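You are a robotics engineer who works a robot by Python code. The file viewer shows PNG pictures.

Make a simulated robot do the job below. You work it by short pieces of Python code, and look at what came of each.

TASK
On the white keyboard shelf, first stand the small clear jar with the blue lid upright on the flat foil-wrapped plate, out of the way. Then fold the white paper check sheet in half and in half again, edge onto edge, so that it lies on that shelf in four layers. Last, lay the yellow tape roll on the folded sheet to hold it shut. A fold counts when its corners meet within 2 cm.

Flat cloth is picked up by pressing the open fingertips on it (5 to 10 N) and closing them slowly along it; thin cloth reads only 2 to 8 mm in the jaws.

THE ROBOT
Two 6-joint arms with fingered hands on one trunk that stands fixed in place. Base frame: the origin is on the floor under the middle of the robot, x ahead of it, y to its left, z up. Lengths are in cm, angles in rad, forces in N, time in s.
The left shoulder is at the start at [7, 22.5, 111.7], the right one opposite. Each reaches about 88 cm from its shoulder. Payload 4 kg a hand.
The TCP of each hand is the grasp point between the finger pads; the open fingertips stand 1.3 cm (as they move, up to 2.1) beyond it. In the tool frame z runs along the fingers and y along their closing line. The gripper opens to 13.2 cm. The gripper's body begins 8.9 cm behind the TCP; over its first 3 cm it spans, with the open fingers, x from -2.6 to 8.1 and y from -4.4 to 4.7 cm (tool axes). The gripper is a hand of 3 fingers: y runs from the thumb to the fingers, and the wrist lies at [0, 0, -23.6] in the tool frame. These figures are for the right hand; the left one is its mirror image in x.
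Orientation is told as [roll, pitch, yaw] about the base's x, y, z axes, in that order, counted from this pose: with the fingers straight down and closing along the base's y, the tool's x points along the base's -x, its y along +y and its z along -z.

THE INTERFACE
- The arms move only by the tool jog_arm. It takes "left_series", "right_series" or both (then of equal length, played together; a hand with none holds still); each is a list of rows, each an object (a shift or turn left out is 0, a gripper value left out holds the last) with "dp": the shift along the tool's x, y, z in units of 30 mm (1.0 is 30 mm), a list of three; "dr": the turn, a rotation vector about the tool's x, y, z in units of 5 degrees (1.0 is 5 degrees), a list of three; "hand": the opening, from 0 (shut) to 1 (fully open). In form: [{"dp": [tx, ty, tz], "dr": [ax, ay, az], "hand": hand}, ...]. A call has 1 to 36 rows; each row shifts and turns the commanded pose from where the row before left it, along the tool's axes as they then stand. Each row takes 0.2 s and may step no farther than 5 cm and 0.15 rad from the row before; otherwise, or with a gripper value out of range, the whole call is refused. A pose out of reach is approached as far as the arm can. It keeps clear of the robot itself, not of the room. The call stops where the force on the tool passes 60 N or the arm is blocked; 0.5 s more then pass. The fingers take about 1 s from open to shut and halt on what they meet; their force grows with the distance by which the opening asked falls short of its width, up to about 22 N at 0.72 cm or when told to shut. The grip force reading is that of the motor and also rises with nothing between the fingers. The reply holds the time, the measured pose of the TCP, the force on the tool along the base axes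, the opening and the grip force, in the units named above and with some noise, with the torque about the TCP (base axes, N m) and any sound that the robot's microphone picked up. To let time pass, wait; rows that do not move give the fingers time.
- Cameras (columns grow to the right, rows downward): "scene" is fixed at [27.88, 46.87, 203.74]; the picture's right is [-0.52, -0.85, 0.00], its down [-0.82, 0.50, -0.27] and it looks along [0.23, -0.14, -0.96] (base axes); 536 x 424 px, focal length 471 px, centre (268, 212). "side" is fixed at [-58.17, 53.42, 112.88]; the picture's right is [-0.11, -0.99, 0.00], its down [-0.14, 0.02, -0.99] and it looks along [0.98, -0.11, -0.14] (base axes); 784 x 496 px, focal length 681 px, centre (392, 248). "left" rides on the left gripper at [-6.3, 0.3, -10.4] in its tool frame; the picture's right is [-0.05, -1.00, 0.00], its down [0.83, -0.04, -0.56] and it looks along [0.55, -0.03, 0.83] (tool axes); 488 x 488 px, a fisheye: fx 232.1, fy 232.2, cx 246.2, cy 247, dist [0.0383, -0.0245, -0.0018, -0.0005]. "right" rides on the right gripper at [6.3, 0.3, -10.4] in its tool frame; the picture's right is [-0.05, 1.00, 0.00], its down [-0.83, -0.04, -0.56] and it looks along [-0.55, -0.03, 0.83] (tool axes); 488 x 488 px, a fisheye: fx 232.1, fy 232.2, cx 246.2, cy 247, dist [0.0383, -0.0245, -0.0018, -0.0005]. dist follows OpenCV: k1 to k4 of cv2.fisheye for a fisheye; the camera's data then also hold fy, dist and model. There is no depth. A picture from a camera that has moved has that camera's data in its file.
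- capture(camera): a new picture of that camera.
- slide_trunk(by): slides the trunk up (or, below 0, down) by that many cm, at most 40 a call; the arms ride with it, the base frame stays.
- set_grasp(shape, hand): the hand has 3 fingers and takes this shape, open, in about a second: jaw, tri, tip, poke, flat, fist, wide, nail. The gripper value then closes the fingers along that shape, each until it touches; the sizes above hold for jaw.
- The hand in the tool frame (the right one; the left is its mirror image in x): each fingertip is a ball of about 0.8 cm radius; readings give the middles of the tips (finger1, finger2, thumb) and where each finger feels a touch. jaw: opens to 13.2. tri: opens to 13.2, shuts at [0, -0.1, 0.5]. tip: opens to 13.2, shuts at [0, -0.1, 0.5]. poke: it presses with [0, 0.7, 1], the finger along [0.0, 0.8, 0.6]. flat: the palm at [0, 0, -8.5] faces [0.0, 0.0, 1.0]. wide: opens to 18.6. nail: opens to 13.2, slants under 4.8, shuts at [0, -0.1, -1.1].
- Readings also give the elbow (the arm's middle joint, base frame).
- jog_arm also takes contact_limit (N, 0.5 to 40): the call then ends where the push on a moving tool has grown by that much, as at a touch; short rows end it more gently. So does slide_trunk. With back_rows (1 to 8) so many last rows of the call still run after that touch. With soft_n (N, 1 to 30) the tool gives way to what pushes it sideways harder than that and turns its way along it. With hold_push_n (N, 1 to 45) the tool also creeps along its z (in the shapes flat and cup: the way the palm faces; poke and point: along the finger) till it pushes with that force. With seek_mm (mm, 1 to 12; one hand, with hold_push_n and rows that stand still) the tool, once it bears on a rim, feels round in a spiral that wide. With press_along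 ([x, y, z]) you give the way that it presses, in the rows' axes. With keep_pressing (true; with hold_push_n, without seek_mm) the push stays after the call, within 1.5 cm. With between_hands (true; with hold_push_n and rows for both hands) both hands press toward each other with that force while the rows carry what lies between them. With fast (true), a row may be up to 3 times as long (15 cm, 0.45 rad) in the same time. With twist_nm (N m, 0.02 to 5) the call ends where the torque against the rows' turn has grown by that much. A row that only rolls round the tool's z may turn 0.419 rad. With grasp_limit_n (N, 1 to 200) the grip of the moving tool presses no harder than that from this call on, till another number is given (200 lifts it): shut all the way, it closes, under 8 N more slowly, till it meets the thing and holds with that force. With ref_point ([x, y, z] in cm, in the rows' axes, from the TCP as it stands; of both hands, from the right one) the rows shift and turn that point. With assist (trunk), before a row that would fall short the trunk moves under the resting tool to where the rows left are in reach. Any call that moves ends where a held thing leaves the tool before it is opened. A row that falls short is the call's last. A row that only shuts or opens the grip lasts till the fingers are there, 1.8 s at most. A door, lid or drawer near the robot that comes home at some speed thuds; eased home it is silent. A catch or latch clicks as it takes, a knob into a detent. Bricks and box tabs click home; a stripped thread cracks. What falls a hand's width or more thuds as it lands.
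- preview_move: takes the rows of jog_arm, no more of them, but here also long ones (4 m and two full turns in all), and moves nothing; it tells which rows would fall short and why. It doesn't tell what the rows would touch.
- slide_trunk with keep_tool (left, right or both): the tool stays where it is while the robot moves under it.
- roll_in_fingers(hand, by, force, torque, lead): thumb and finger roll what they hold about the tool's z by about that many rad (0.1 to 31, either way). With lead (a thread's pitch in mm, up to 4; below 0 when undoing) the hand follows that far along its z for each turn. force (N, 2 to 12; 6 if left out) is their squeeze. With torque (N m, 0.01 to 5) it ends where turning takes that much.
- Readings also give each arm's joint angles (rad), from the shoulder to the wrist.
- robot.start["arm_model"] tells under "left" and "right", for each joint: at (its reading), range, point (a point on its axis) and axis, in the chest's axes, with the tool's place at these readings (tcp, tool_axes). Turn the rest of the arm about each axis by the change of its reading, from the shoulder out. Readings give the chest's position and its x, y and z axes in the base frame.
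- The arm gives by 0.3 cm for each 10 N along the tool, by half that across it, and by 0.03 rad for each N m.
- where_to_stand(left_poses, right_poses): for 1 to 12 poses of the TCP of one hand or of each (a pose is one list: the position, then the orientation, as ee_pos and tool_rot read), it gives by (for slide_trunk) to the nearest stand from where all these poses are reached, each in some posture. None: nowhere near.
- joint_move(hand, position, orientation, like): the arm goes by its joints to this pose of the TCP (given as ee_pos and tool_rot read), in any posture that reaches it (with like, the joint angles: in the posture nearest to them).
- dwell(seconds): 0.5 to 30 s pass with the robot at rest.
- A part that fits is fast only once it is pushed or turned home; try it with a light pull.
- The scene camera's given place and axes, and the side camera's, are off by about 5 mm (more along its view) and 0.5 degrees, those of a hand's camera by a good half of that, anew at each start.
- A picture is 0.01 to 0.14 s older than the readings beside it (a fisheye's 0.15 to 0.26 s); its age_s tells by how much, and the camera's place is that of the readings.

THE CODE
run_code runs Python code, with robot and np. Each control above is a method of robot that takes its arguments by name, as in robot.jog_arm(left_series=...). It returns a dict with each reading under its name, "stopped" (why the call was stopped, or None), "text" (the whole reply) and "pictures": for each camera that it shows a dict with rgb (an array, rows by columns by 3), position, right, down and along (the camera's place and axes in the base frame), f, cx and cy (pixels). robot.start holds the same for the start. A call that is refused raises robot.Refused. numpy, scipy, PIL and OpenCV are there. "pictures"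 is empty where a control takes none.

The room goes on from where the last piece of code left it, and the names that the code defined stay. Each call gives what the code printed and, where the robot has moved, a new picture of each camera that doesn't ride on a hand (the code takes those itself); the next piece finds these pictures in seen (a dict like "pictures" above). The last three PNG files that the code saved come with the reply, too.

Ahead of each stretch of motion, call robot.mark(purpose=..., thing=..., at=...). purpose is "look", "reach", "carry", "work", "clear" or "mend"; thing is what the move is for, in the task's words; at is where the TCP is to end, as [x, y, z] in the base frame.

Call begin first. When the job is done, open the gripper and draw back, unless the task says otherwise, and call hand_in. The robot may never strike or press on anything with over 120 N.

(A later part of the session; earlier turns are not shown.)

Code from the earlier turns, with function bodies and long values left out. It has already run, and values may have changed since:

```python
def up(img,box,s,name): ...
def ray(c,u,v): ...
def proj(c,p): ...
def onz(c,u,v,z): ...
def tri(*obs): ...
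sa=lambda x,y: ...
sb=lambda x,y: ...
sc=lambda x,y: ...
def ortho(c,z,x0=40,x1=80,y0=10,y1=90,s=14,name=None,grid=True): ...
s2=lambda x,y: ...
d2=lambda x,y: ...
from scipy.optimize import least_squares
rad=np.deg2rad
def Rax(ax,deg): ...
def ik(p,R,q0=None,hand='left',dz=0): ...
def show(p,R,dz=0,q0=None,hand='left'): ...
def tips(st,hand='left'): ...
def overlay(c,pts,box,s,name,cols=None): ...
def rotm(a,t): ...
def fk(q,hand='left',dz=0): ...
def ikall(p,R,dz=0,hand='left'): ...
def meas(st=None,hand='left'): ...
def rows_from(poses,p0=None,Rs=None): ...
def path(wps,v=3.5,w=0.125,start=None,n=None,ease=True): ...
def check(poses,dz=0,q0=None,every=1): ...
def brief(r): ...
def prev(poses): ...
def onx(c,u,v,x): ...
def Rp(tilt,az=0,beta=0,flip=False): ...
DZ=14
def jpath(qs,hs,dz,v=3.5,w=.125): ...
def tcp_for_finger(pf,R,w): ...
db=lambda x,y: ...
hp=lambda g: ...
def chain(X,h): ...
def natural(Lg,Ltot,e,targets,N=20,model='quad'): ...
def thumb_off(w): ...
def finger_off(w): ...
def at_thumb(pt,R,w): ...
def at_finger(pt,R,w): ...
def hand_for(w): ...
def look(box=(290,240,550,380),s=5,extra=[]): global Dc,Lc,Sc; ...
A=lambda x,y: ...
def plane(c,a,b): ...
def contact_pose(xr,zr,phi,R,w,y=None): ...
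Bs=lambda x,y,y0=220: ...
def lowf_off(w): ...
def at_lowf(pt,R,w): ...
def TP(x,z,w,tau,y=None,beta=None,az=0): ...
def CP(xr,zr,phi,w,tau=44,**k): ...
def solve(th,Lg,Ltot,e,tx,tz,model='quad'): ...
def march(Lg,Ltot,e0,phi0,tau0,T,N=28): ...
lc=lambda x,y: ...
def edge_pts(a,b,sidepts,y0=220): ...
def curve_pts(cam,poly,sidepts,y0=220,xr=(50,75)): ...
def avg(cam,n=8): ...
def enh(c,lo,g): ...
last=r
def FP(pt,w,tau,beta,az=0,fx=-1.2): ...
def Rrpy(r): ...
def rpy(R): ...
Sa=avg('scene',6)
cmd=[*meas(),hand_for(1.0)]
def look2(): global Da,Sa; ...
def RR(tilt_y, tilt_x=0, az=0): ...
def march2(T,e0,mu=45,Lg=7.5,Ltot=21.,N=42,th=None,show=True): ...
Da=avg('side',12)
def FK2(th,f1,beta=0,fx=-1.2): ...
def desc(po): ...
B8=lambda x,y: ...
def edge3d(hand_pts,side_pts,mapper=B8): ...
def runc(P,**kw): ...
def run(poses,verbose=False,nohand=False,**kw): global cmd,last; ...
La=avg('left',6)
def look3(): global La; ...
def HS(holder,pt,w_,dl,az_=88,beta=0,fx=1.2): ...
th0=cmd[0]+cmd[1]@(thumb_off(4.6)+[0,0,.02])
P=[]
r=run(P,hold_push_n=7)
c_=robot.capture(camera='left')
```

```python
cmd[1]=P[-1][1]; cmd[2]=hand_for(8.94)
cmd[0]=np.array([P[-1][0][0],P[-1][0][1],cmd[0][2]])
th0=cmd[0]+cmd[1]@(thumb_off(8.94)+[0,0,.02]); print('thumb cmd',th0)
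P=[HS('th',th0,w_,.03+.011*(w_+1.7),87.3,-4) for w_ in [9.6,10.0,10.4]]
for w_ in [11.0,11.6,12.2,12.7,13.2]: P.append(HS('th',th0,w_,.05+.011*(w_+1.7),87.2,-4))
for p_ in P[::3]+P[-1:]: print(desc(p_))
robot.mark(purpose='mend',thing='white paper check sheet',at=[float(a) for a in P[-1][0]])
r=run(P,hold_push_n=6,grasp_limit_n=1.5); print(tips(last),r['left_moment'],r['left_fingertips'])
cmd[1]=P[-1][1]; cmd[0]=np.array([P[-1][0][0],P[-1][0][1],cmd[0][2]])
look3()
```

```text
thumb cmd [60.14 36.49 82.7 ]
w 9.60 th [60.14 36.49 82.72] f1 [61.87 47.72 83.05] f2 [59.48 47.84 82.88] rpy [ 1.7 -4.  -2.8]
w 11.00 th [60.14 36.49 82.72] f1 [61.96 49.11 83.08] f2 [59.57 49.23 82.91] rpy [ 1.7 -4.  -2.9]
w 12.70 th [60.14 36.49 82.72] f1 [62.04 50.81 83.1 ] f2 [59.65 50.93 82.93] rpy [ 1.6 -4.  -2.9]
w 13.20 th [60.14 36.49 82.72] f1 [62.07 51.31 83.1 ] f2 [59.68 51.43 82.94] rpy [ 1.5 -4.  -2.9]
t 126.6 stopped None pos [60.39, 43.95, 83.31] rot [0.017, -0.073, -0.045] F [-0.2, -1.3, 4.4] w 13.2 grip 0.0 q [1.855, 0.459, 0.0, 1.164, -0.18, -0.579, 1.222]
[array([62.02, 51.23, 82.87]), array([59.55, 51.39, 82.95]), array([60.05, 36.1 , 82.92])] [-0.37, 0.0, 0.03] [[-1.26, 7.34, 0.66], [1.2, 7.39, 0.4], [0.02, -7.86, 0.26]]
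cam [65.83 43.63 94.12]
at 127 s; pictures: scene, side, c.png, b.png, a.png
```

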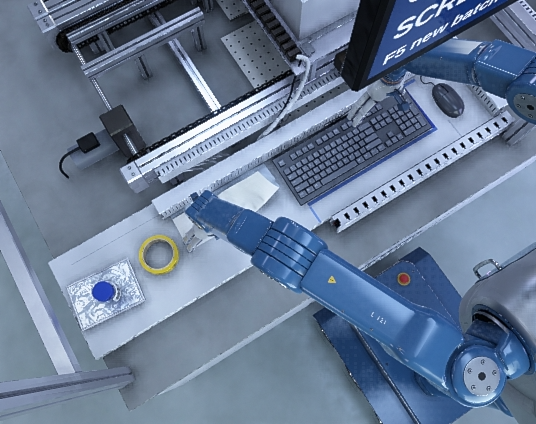

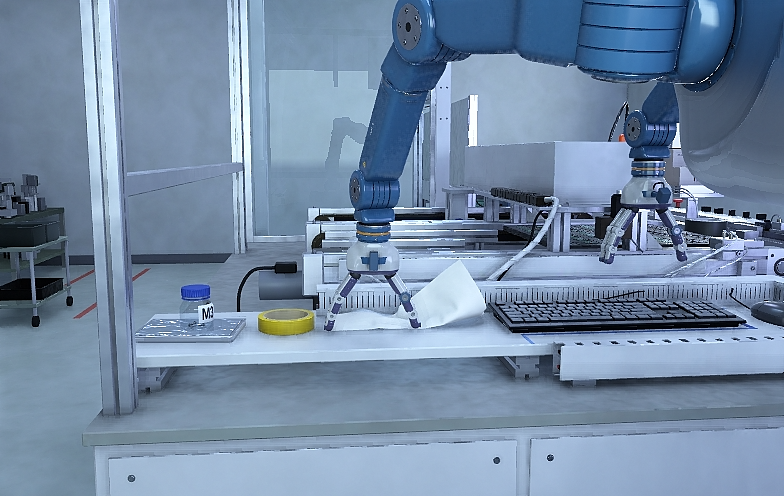

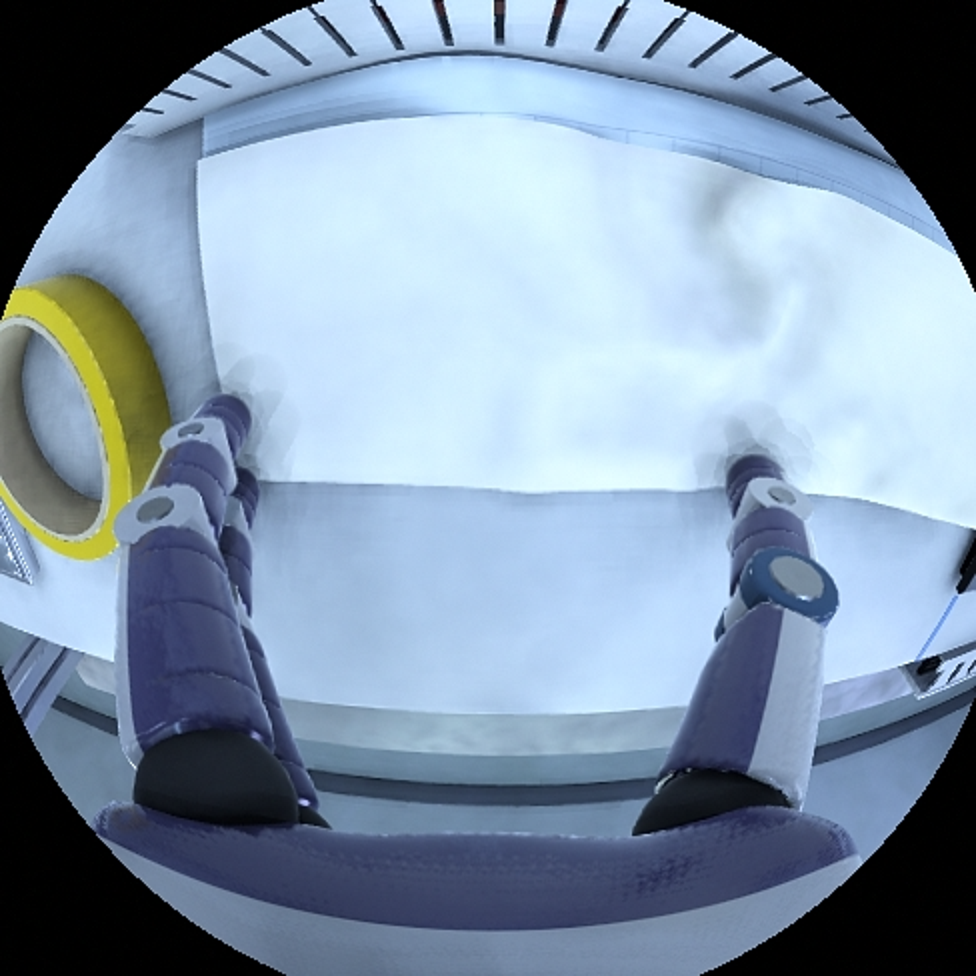

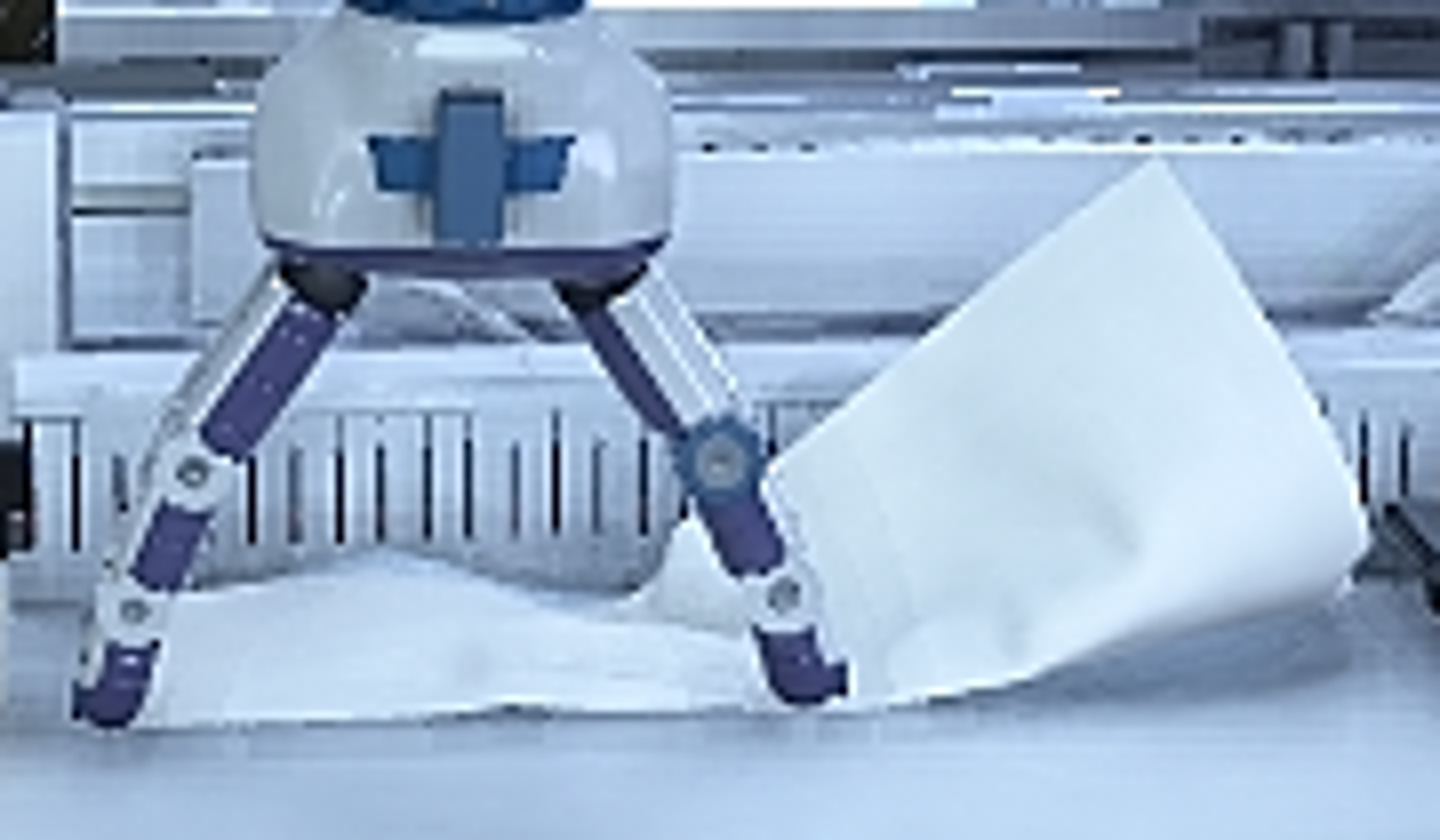

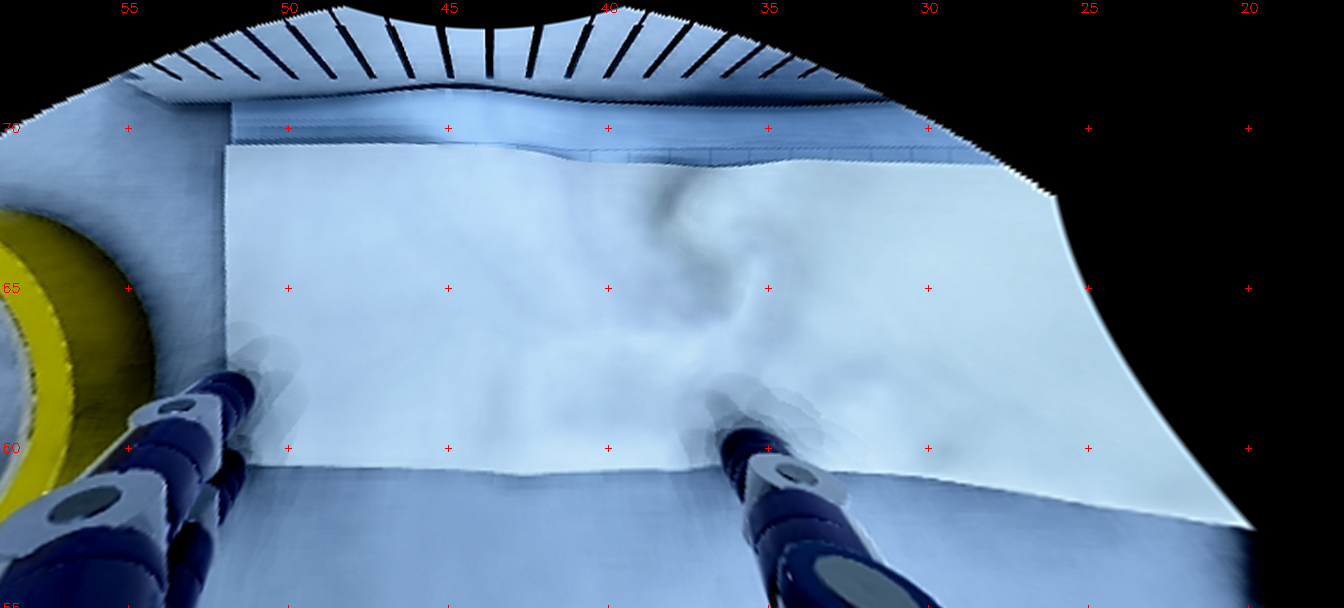

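```python
cmd[0]=cmd[0]+[0,0,-.1]
def TH(pt,w_,tau,az_,beta):
    R_=Rp(tau,az_,beta); return (np.array(pt,float)-R_@(thumb_off(w_)+[0,0,.02]),R_,hand_for(w_))
P=[TH((60.1,36.45,83.2),13.2,2,87.5,-4),TH((60.0,36.4,84.1),13.2,3,87.7,-3),TH((59.8,36.2,85.0),12.2,4,88,-2)]
for f_,w_ in zip(np.linspace(.15,1,6),[10.2,8.0,5.8,3.8,2.2,1.1]):
    P.append(TH((59.8-.3*np.sin(f_*np.pi),36.2-1.7*f_,85.0+.7*np.sin(f_*np.pi)+.1*f_),w_,4-2*f_,88+1.5*f_,-2+8*f_))
robot.mark(purpose='work',thing='white paper check sheet',at=[59.9,36,83.5])
r=runc(P,grasp_limit_n=200); print(tips(last))
f1=np.array([61.05,37.3,82.85])
P=[HS('f',f1+[0,0,dz_],1.1,dl_,89.5,6,fx=-1.2) for dz_,dl_ in [(1.5,.1),(.9,.12),(.45,.15),(.15,.2)]]
print(desc(P[-1]))
r=run(P,nohand=True,grasp_limit_n=1.5); print(tips(last),r['left_moment'],r['left_fingertips'])
look3()
```

```text
t 128.9 stopped None pos [59.83, 35.99, 85.39] rot [0.033, 0.102, 0.002] F [-0.1, 0.7, -0.2] w 3.07 grip 0.1 q [1.88, 0.271, 0.0, 1.162, -0.188, -0.785, 1.454]
[array([61.02, 37.95, 84.73]), array([58.6 , 37.72, 85.09]), array([59.74, 32.93, 84.91])]
w 1.10 th [59.84 34.51 83.22] f1 [61.05 37.3  83.02] f2 [58.67 37.32 83.27] rpy [ 0.5  6.  -0.4]
t 130.2 stopped None pos [59.78, 35.93, 83.67] rot [0.006, 0.105, -0.001] F [0.2, 0.0, 1.1] w 1.17 grip 1.5 q [1.819, 0.278, 0.0, 1.105, -0.133, -0.791, 1.401]
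[array([60.84, 37.06, 82.99]), array([58.6 , 37.14, 83.37]), array([59.73, 34.4 , 83.29])] [0.05, -0.02, -0.03] [[-1.12, 1.13, 0.57], [1.14, 1.21, 0.43], [0.01, -1.53, 0.37]]
cam [67.06 36.23 93.28]
at 130 s; pictures: scene, side, c.png, b.png, a.png
```

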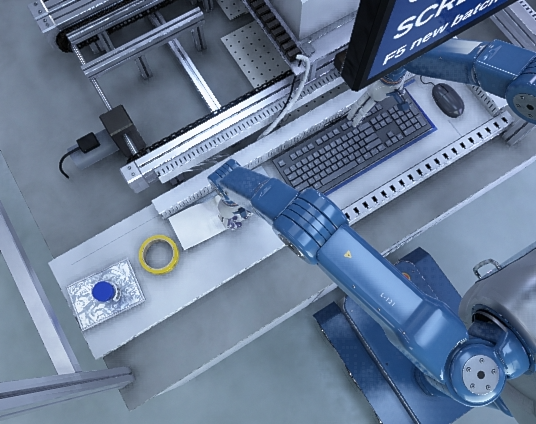

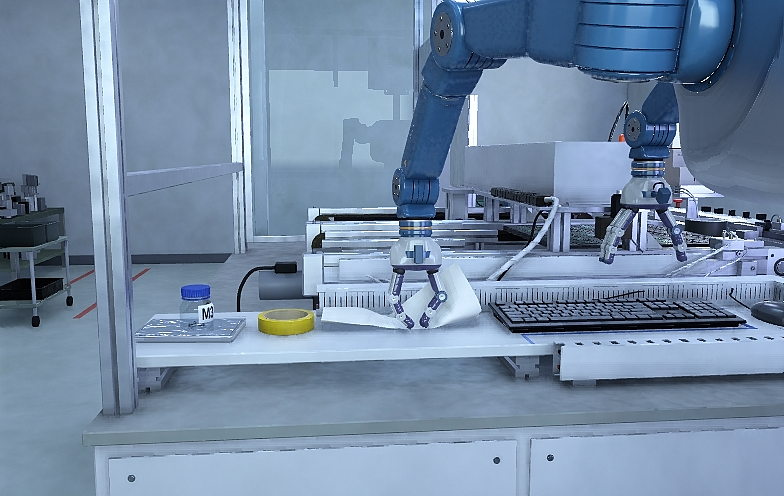

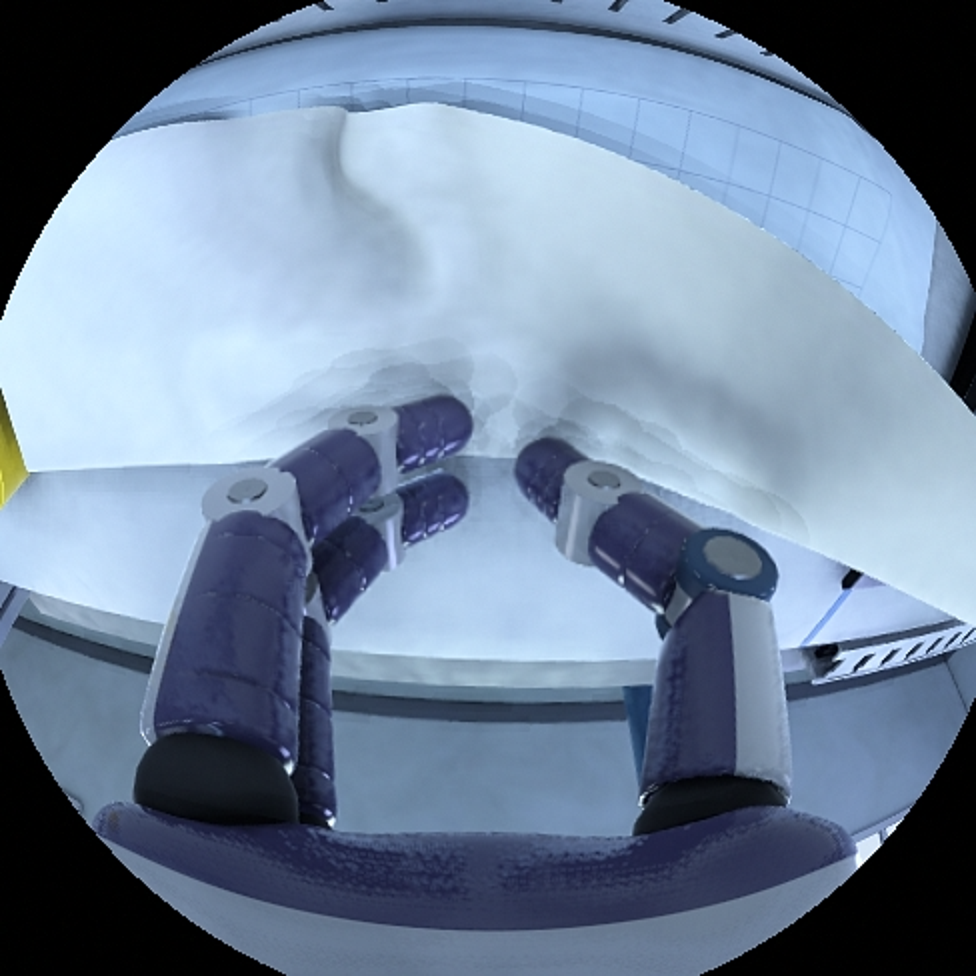

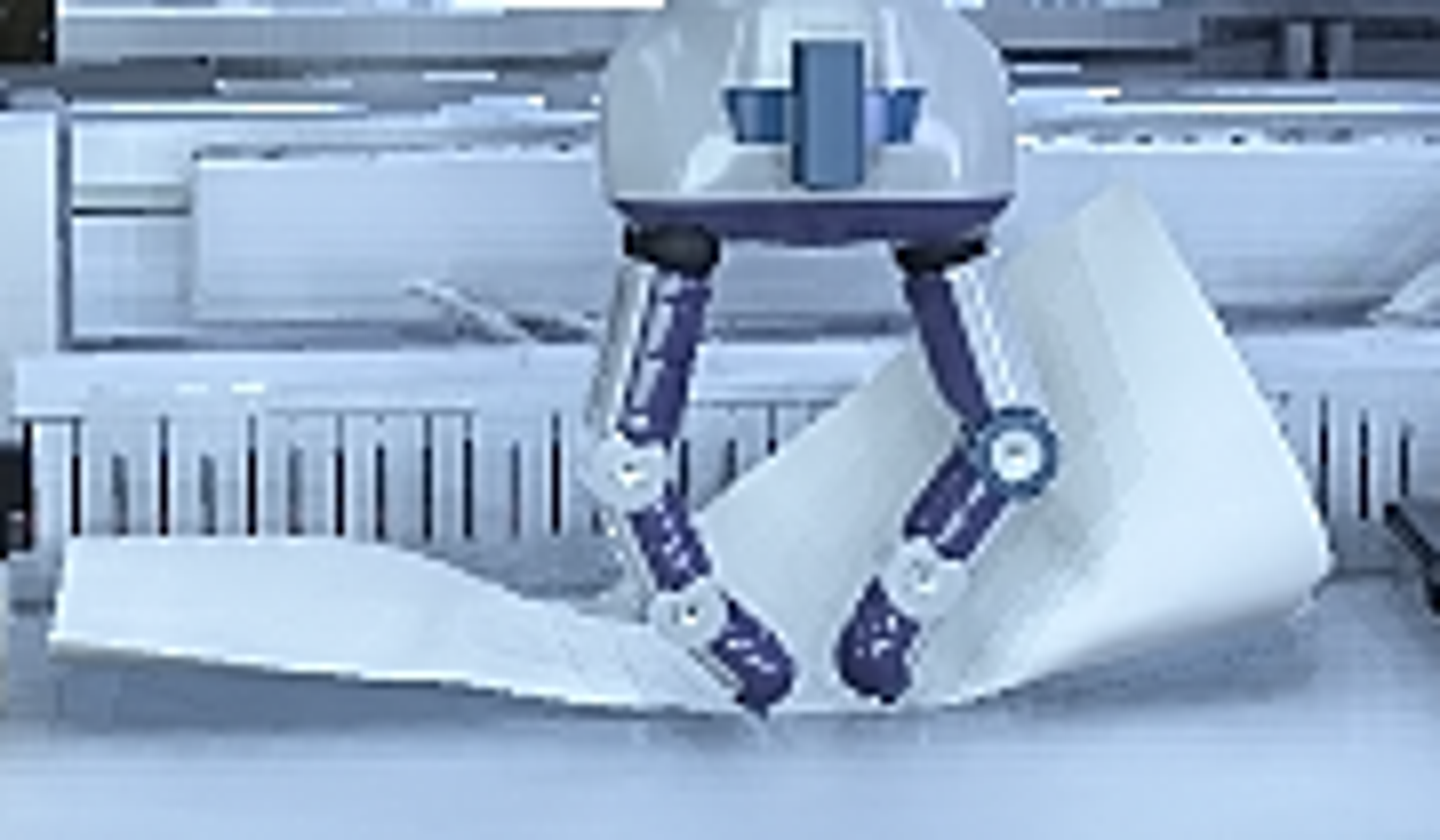

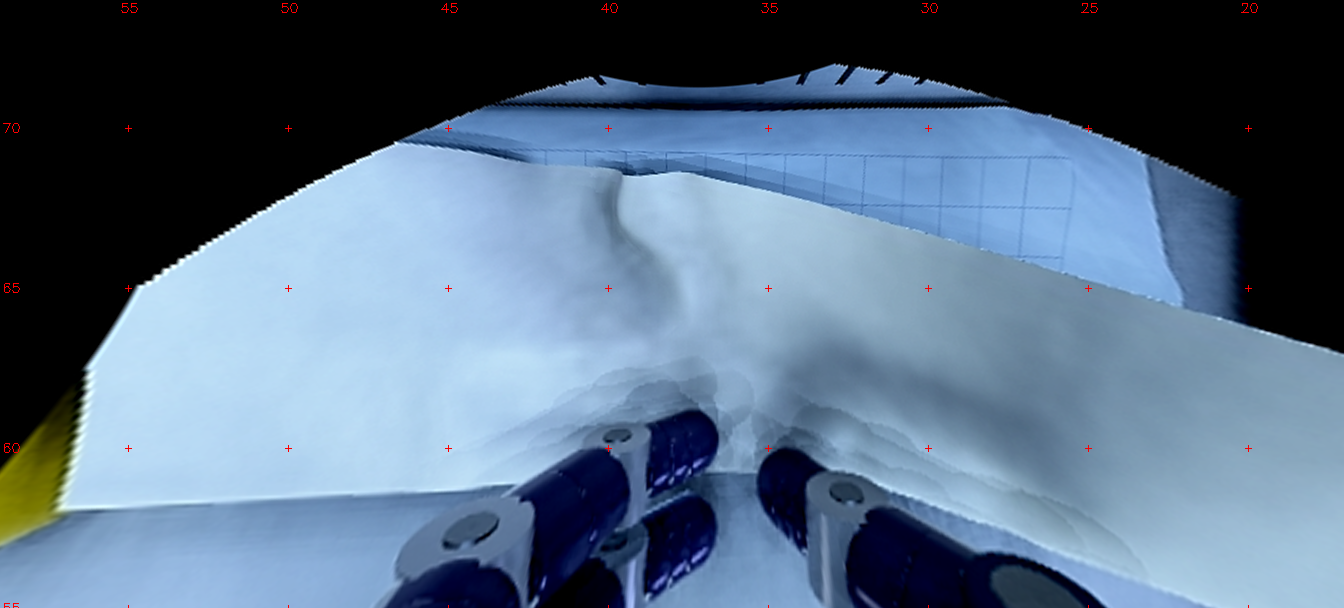

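```python
f1=np.array([61.05,37.3,82.8])
P=[HS('f',f1,1.1,.2,89.5,6,fx=-1.2)]*3
for i in range(1,10):
    w_=1.1+.62*i; P.append(HS('f',f1,w_,.2+.011*(w_+1.7),89.5,6,fx=-1.2))
print(desc(P[-1]))
robot.mark(purpose='work',thing='white paper check sheet',at=[float(a) for a in P[-1][0]])
r=run(P,hold_push_n=7.5); print(tips(last),r['left_moment'],r['left_fingertips'])
cmd[1]=P[-1][1]; cmd[0]=np.array([P[-1][0][0],P[-1][0][1],cmd[0][2]])
look3()
```

```text
w 6.68 th [59.8  28.93 83.11] f1 [61.05 37.3  82.82] f2 [58.67 37.32 83.07] rpy [-0.5  6.  -0.5]
t 133.3 stopped None pos [59.92, 33.23, 83.48] rot [0.0, 0.102, -0.005] F [-0.7, 0.8, 6.3] w 7.09 grip 1.5 q [1.829, 0.227, 0.0, 1.14, -0.11, -0.764, 1.431]
[array([61.1 , 38.37, 82.87]), array([58.62, 37.02, 83.08]), array([59.85, 28.9 , 83.01])] [0.32, -0.08, -0.02] [[-1.21, 5.15, 0.49], [1.27, 3.78, 0.53], [0.0, -4.33, 0.47]]
cam [67.19 33.6  93.1 ]
at 134 s; pictures: scene, side, c.png, b.png, a.png
```

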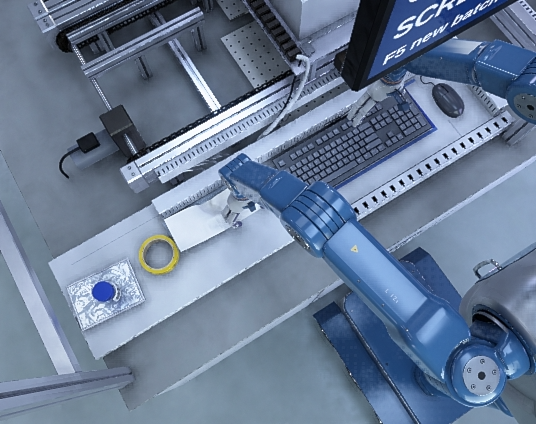

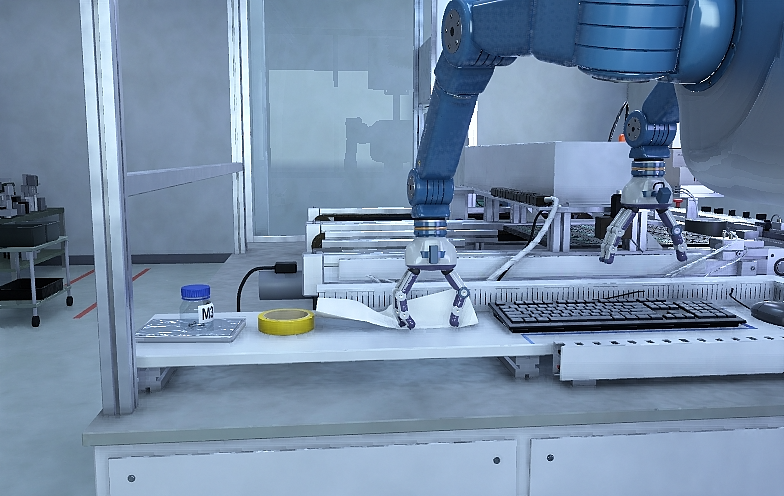

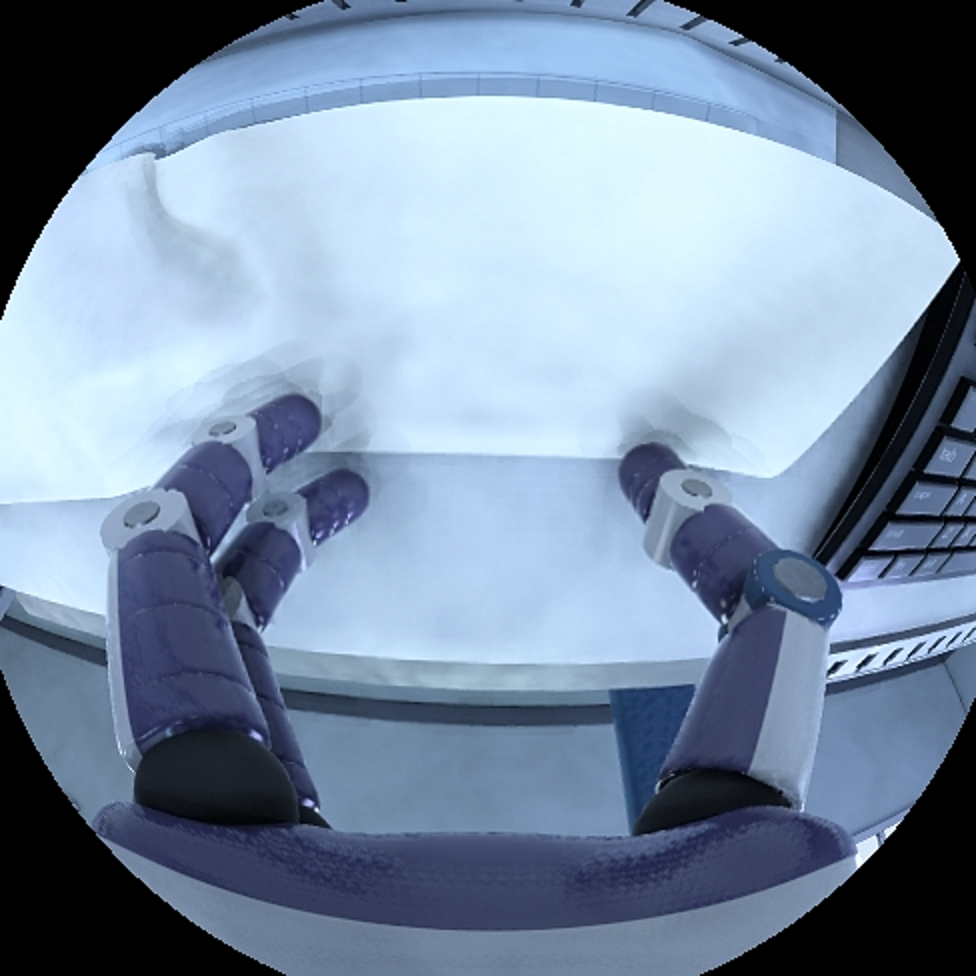

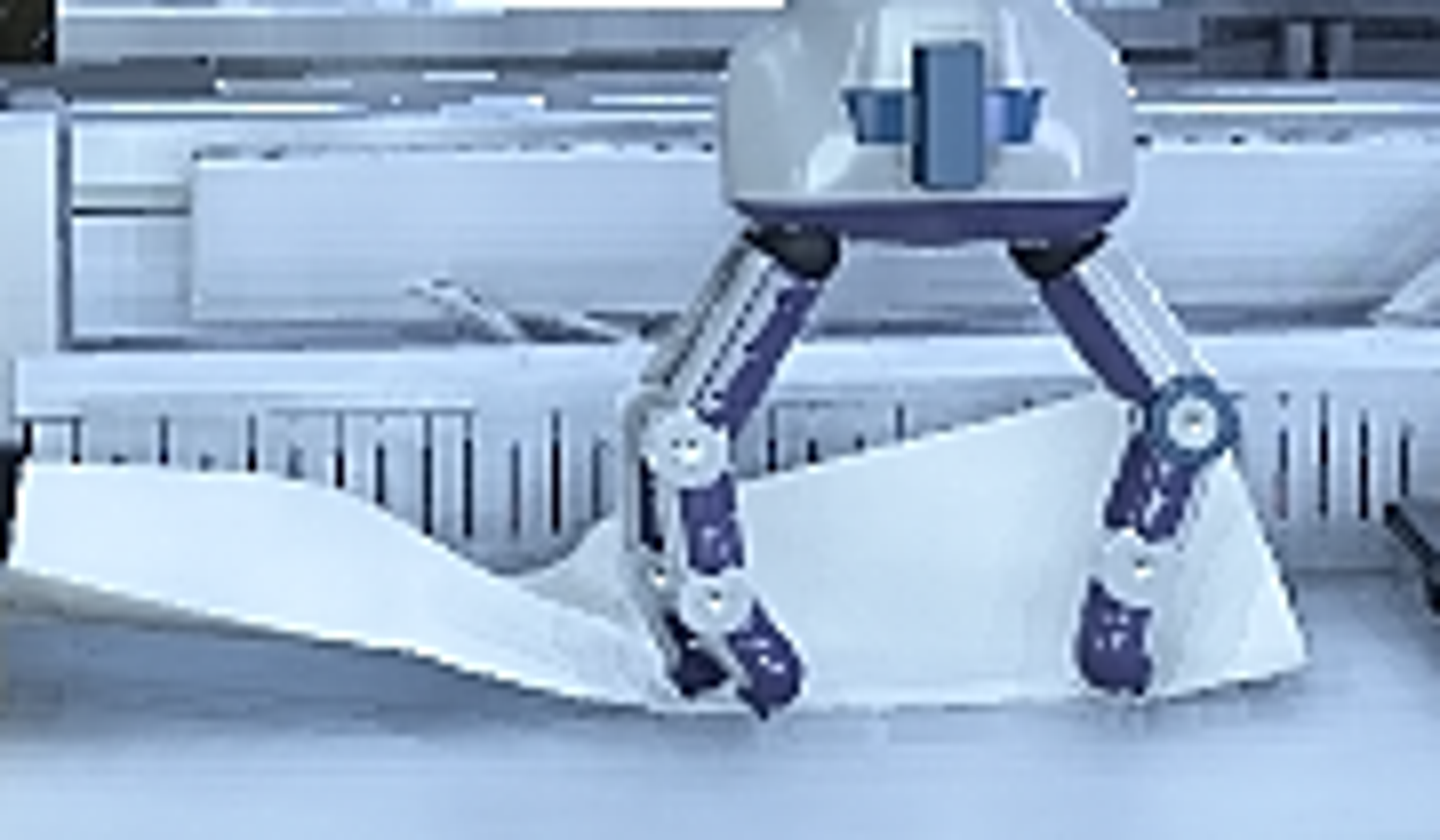

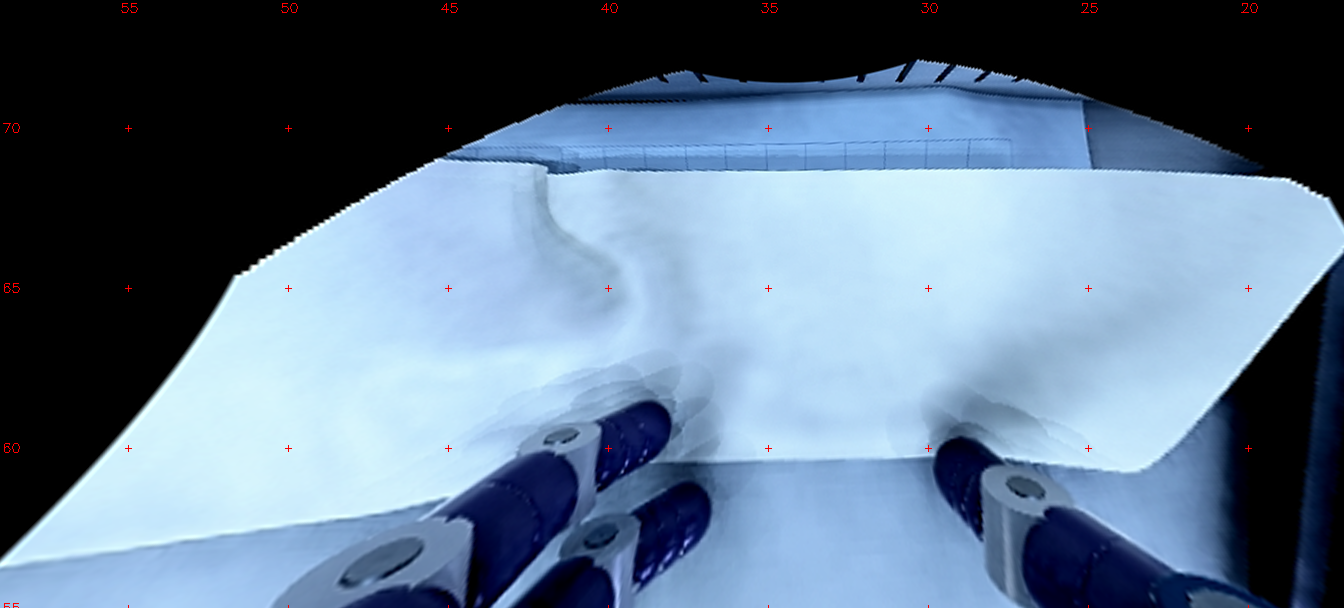

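```python
f1=cmd[0]+cmd[1]@np.array([-1.2,6.68/2+.78,.5]); print(f1)
P=[]
for i in range(1,8):
    w_=6.68+.52*i; P.append(HS('f',f1+np.array([-.2,-1.3,0])*i/7,w_,.17+.011*(w_+1.7),89.5+.1*i,6,fx=-1.2))
print(desc(P[-1]))
robot.mark(purpose='work',thing='white paper check sheet',at=[float(a) for a in P[-1][0]])
r=run(P,hold_push_n=6.5); print(tips(last),r['left_moment'],r['left_fingertips'])
cmd[1]=P[-1][1]; cmd[0]=np.array([P[-1][0][0],P[-1][0][1],cmd[0][2]])
look3()
ortho(Sa,82.1,44,78,15,66,22,'a.png');
```

```text
[61.05 37.3  82.82]
w 10.32 th [59.71 23.98 83.15] f1 [60.85 36.   82.84] f2 [58.47 35.99 83.09] rpy [-0.4  6.   0.2]
t 136.0 stopped None pos [59.7, 30.17, 83.42] rot [0.004, 0.102, 0.009] F [0.0, 0.9, 4.9] w 10.5 grip 0.0 q [1.841, 0.166, 0.0, 1.182, -0.087, -0.742, 1.491]
[array([60.77, 36.53, 82.77]), array([58.34, 36.06, 82.93]), array([59.74, 24.09, 83.02])] [0.34, -0.03, -0.01] [[-1.19, 6.35, 0.56], [1.25, 5.9, 0.64], [-0.03, -6.08, 0.37]]
cam [66.93 30.51 93.17]
at 136 s; pictures: scene, side, c.png, b.png, a.png
```

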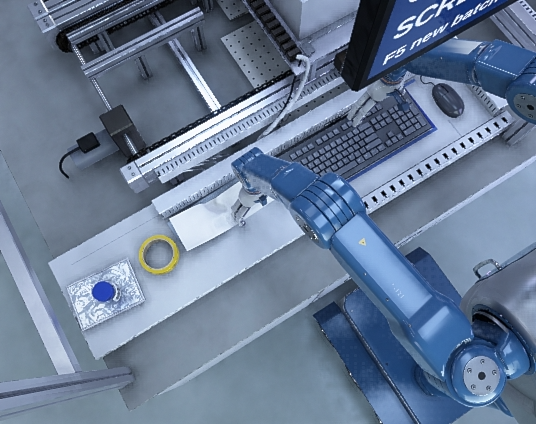

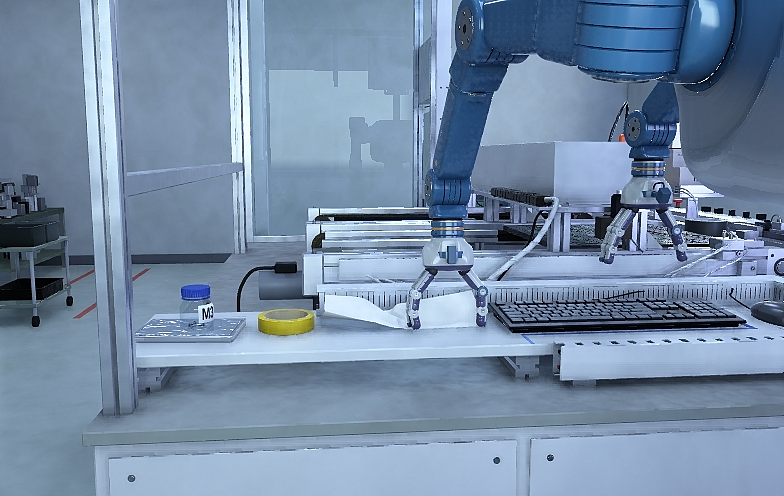

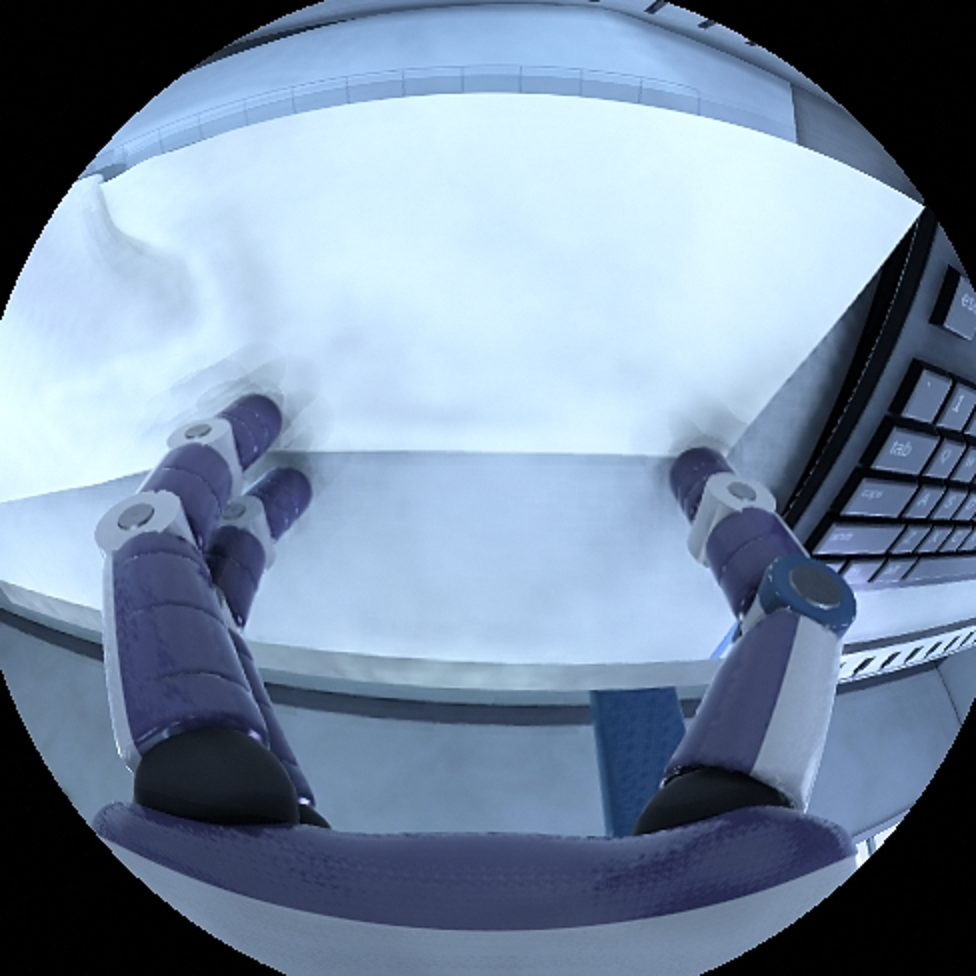

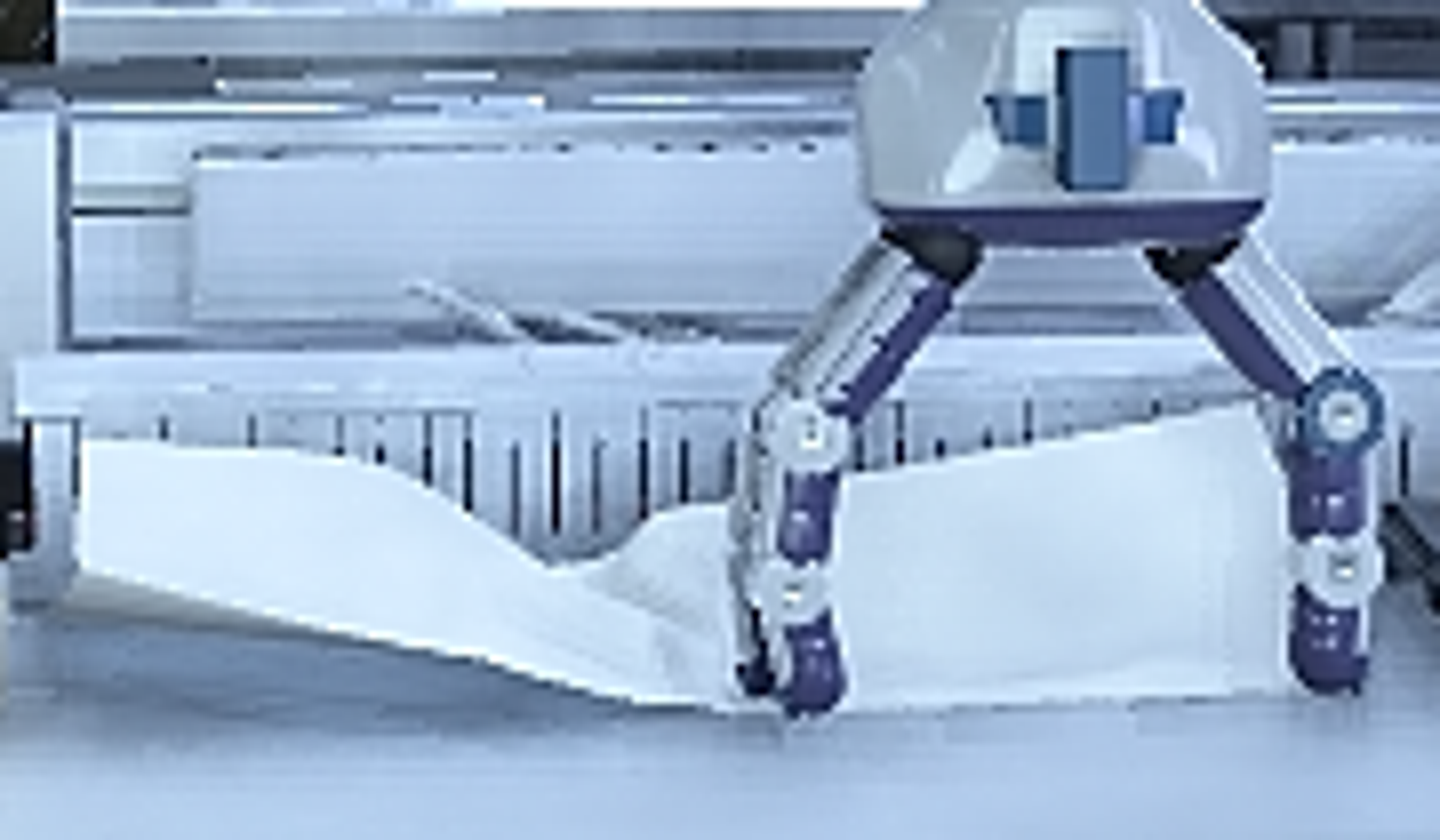

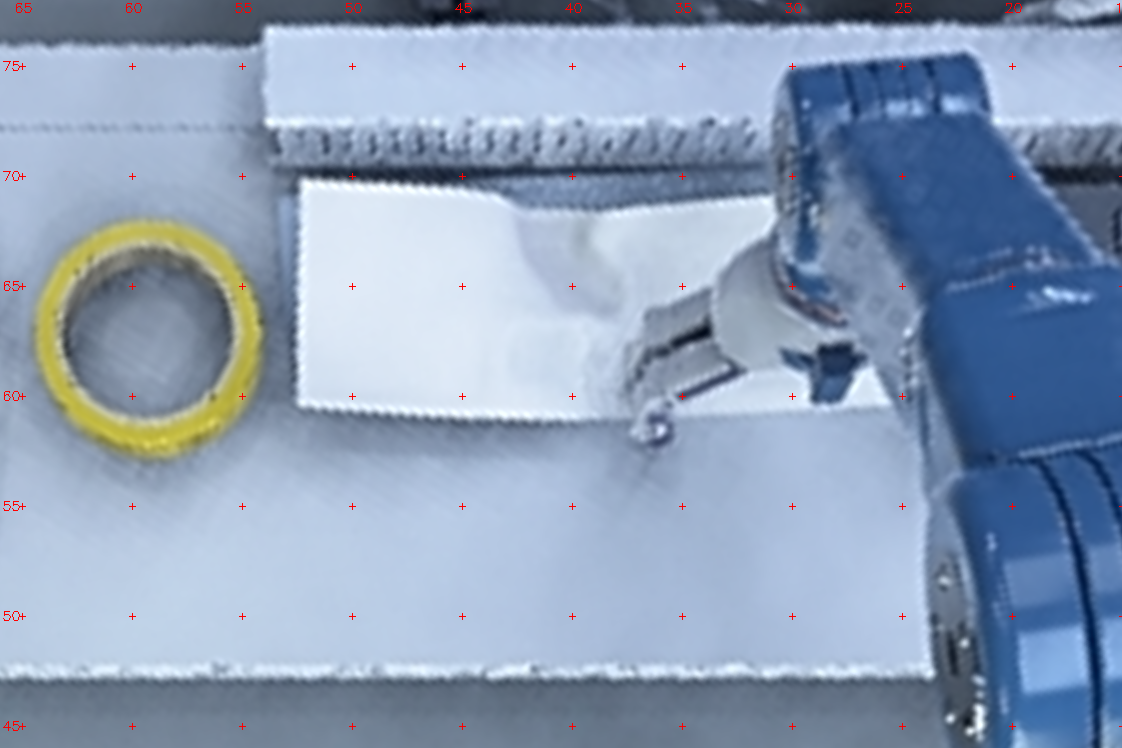

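```python
def tri2(hp_,sp_):
    o1,d1=ray(*lc(*hp_)); o2,d2=ray(*B8(*sp_)); o2=o2+np.array([0,.2,.3]); n_=np.cross(d1,d2)
    return o1+np.cross(o2-o1,d2)@n_/(n_@n_)*d1, abs((o2-o1)@n_)/np.linalg.norm(n_)
tc,ms=tri2((925,207),(1252,402)); cc_=onz(*lc(733,453),82.15); bc=onz(*lc(790,85),82.1)
print('top',tc,ms,'crease',cc_,'bottom',bc,'widths',np.linalg.norm(tc-cc_),np.linalg.norm(bc-cc_))
ca=onz(*lc(330,451),82.15); cb=onz(*lc(660,455),82.15); u_=(cb-ca)/np.linalg.norm(cb-ca); print('crease',ca,cb,u_,'along: top',(tc-cc_)@u_,'bottom',(bc-cc_)@u_)
print('left top',tri(B8(80,438),(Sc,*proj(Sc,[69.9,52.35,82.1]))),'left crease',tri(B8(78,568),(Sc,*proj(Sc,[59.5,52.5,82.1]))))
ortho(enh(La,60,1.3),82.1,55,74,15,50,36,'a.png');
```

```text
top [68.25 23.82 87.09] 0.010897648530869207 crease [59.99 22.76 82.15] bottom [70.71 23.86 82.1 ] widths 9.683495133016466 10.778444664183523
crease [59.17 35.02 82.15] [59.69 25.19 82.15] [ 0.05 -1.    0.  ] along: top -0.6195354708862694 bottom -0.537492703165425
left top (array([68.35, 51.94, 86.56]), [0.21, 0.21]) left crease (array([58.56, 52.14, 85.71]), [0.19, 0.19])
at 136 s; pictures: a.png
```

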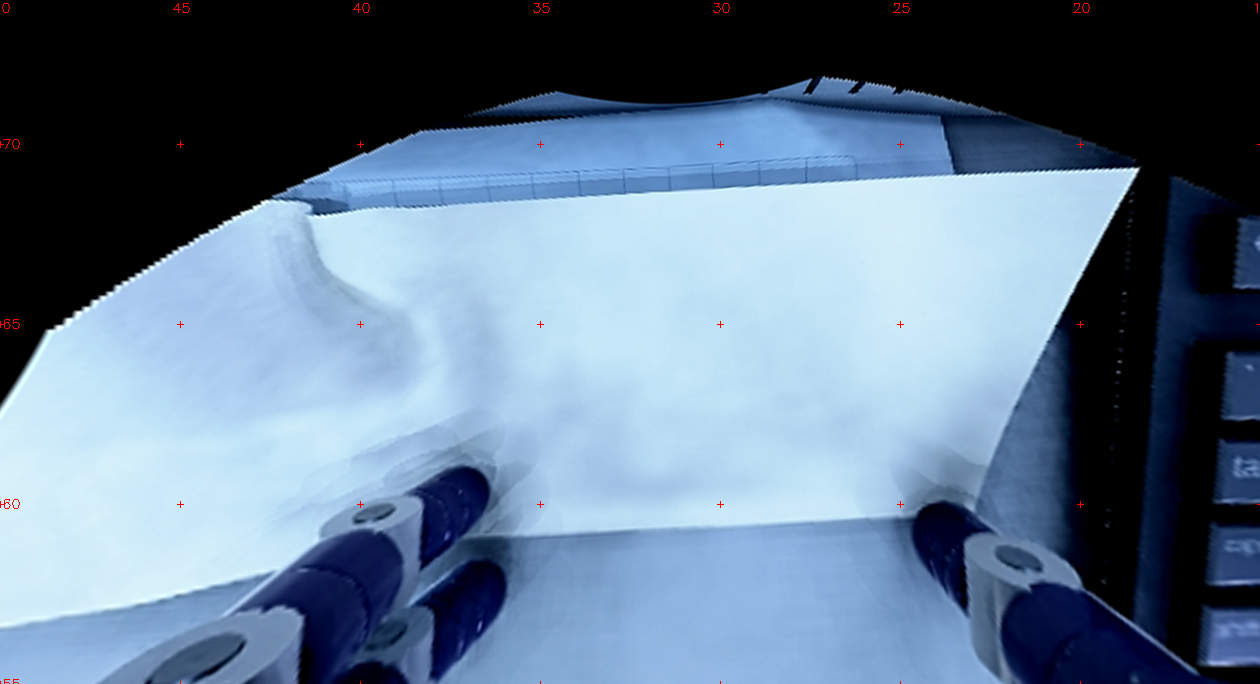

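```python
Cnow=np.array([58.8,37.75]); th_now=3.0
f1=cmd[0]+cmd[1]@np.array([-1.2,10.32/2+.78,.5]); print(f1)
def rot2(a): a=rad(a); return np.array([[np.cos(a),-np.sin(a)],[np.sin(a),np.cos(a)]])
rel=rot2(-th_now)@(f1[:2]-Cnow); print('finger1 rel',rel)
KK=[(5,57.5,36.8),(11,56.0,35.9),(20,54.3,35.3),(30,52.8,34.8),(41,51.7,34.3),(53,51.3,34.0),(65,51.7,33.8),(77,52.8,33.6),(90,54.9,33.5)]
wps=[]
for t_,cx_,cy_ in KK:
    C_=np.array([cx_,cy_]); pt=C_+rot2(t_)@rel
    wps.append(HS('f',(pt[0],pt[1],f1[2]),10.32,.07,90.2+t_-th_now,6,fx=-1.2))
    cs_=[(C_+rot2(t_)@np.array(v_)).round(1) for v_ in [(11.25,-14.85),(0,-14.85),(11.25,14.85),(0,14.85)]]
    print(t_,cs_,'roll clearance %.1f'%(np.linalg.norm(cs_[2]-[62.2,59])-4.85),desc(wps[-1])[8:32])
P=path(wps,v=1.3,w=0.085); print(len(P)); check(P,DZ,every=4)
```

```text
[60.85 36.   82.76]
finger1 rel [ 1.96 -1.85]
5 [array([70., 23.]), array([58.8, 22. ]), array([67.4, 52.6]), array([56.2, 51.6])] roll clearance 3.4 th [58.89 23.06 82.85] f
11 [array([69.9, 23.5]), array([58.8, 21.3]), array([64.2, 52.6]), array([53.2, 50.5])] roll clearance 1.9 th [58.82 22.38 82.85] f
20 [array([70. , 25.2]), array([59.4, 21.3]), array([59.8, 53.1]), array([49.2, 49.3])] roll clearance 1.5 th [59.2  22.39 82.85] f
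30 [array([70. , 27.6]), array([60.2, 21.9]), array([55.1, 53.3]), array([45.4, 47.7])] roll clearance 4.3 th [59.87 22.94 82.85] f
41 [array([69.9, 30.5]), array([61.4, 23.1]), array([50.4, 52.9]), array([42. , 45.5])] roll clearance 8.4 th [60.9  24.01 82.85] f
53 [array([69.9, 34. ]), array([63.2, 25.1]), array([46.2, 51.9]), array([39.4, 42.9])] roll clearance 12.7 th [62.44 25.84 82.85] f
65 [array([69.9, 37.7]), array([65.2, 27.5]), array([43. , 50.3]), array([38.2, 40.1])] roll clearance 16.2 th [64.29 28.14 82.85] f
77 [array([69.8, 41.2]), array([67.3, 30.3]), array([40.9, 47.9]), array([38.3, 36.9])] roll clearance 19.2 th [66.29 30.68 82.85] f
90 [array([69.8, 44.8]), array([69.8, 33.5]), array([40. , 44.8]), array([40. , 33.5])] roll clearance 21.5 th [68.71 33.69 82.85] f
21
0 [59.36 29.74 83.37] q [ 1.86  0.16  1.23 -0.09 -0.72  1.5 ] dq 0.05 e 0.00 elb [ 41.  28. 131.] wr [ 62.  30. 107.]
4 [57.48 28.21 83.31] q [ 1.9   0.14  1.34 -0.07 -0.65  1.78] dq 0.07 e 0.00 elb [ 41.  27. 132.] wr [ 60.  29. 107.]
8 [57.15 28.64 83.31] q [ 1.91  0.18  1.36 -0.04 -0.63  2.05] dq 0.07 e 0.00 elb [ 41.  28. 133.] wr [ 59.  30. 107.]
12 [58.08 30.11 83.31] q [ 1.9   0.22  1.32 -0.01 -0.64  2.31] dq 0.06 e 0.00 elb [ 41.  30. 132.] wr [ 60.  32. 107.]
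16 [60.24 32.18 83.31] q [ 1.86  0.26  1.21  0.02 -0.69  2.57] dq 0.07 e 0.00 elb [ 41.  31. 131.] wr [ 61.  34. 107.]
20 [62.64 34.03 83.31] q [ 1.8   0.28  1.07  0.05 -0.75  2.78] dq 0.02 e 0.00 elb [ 41.  31. 129.] wr [ 63.  36. 107.]
at 136 s; pictures: none, as the robot has not moved
```

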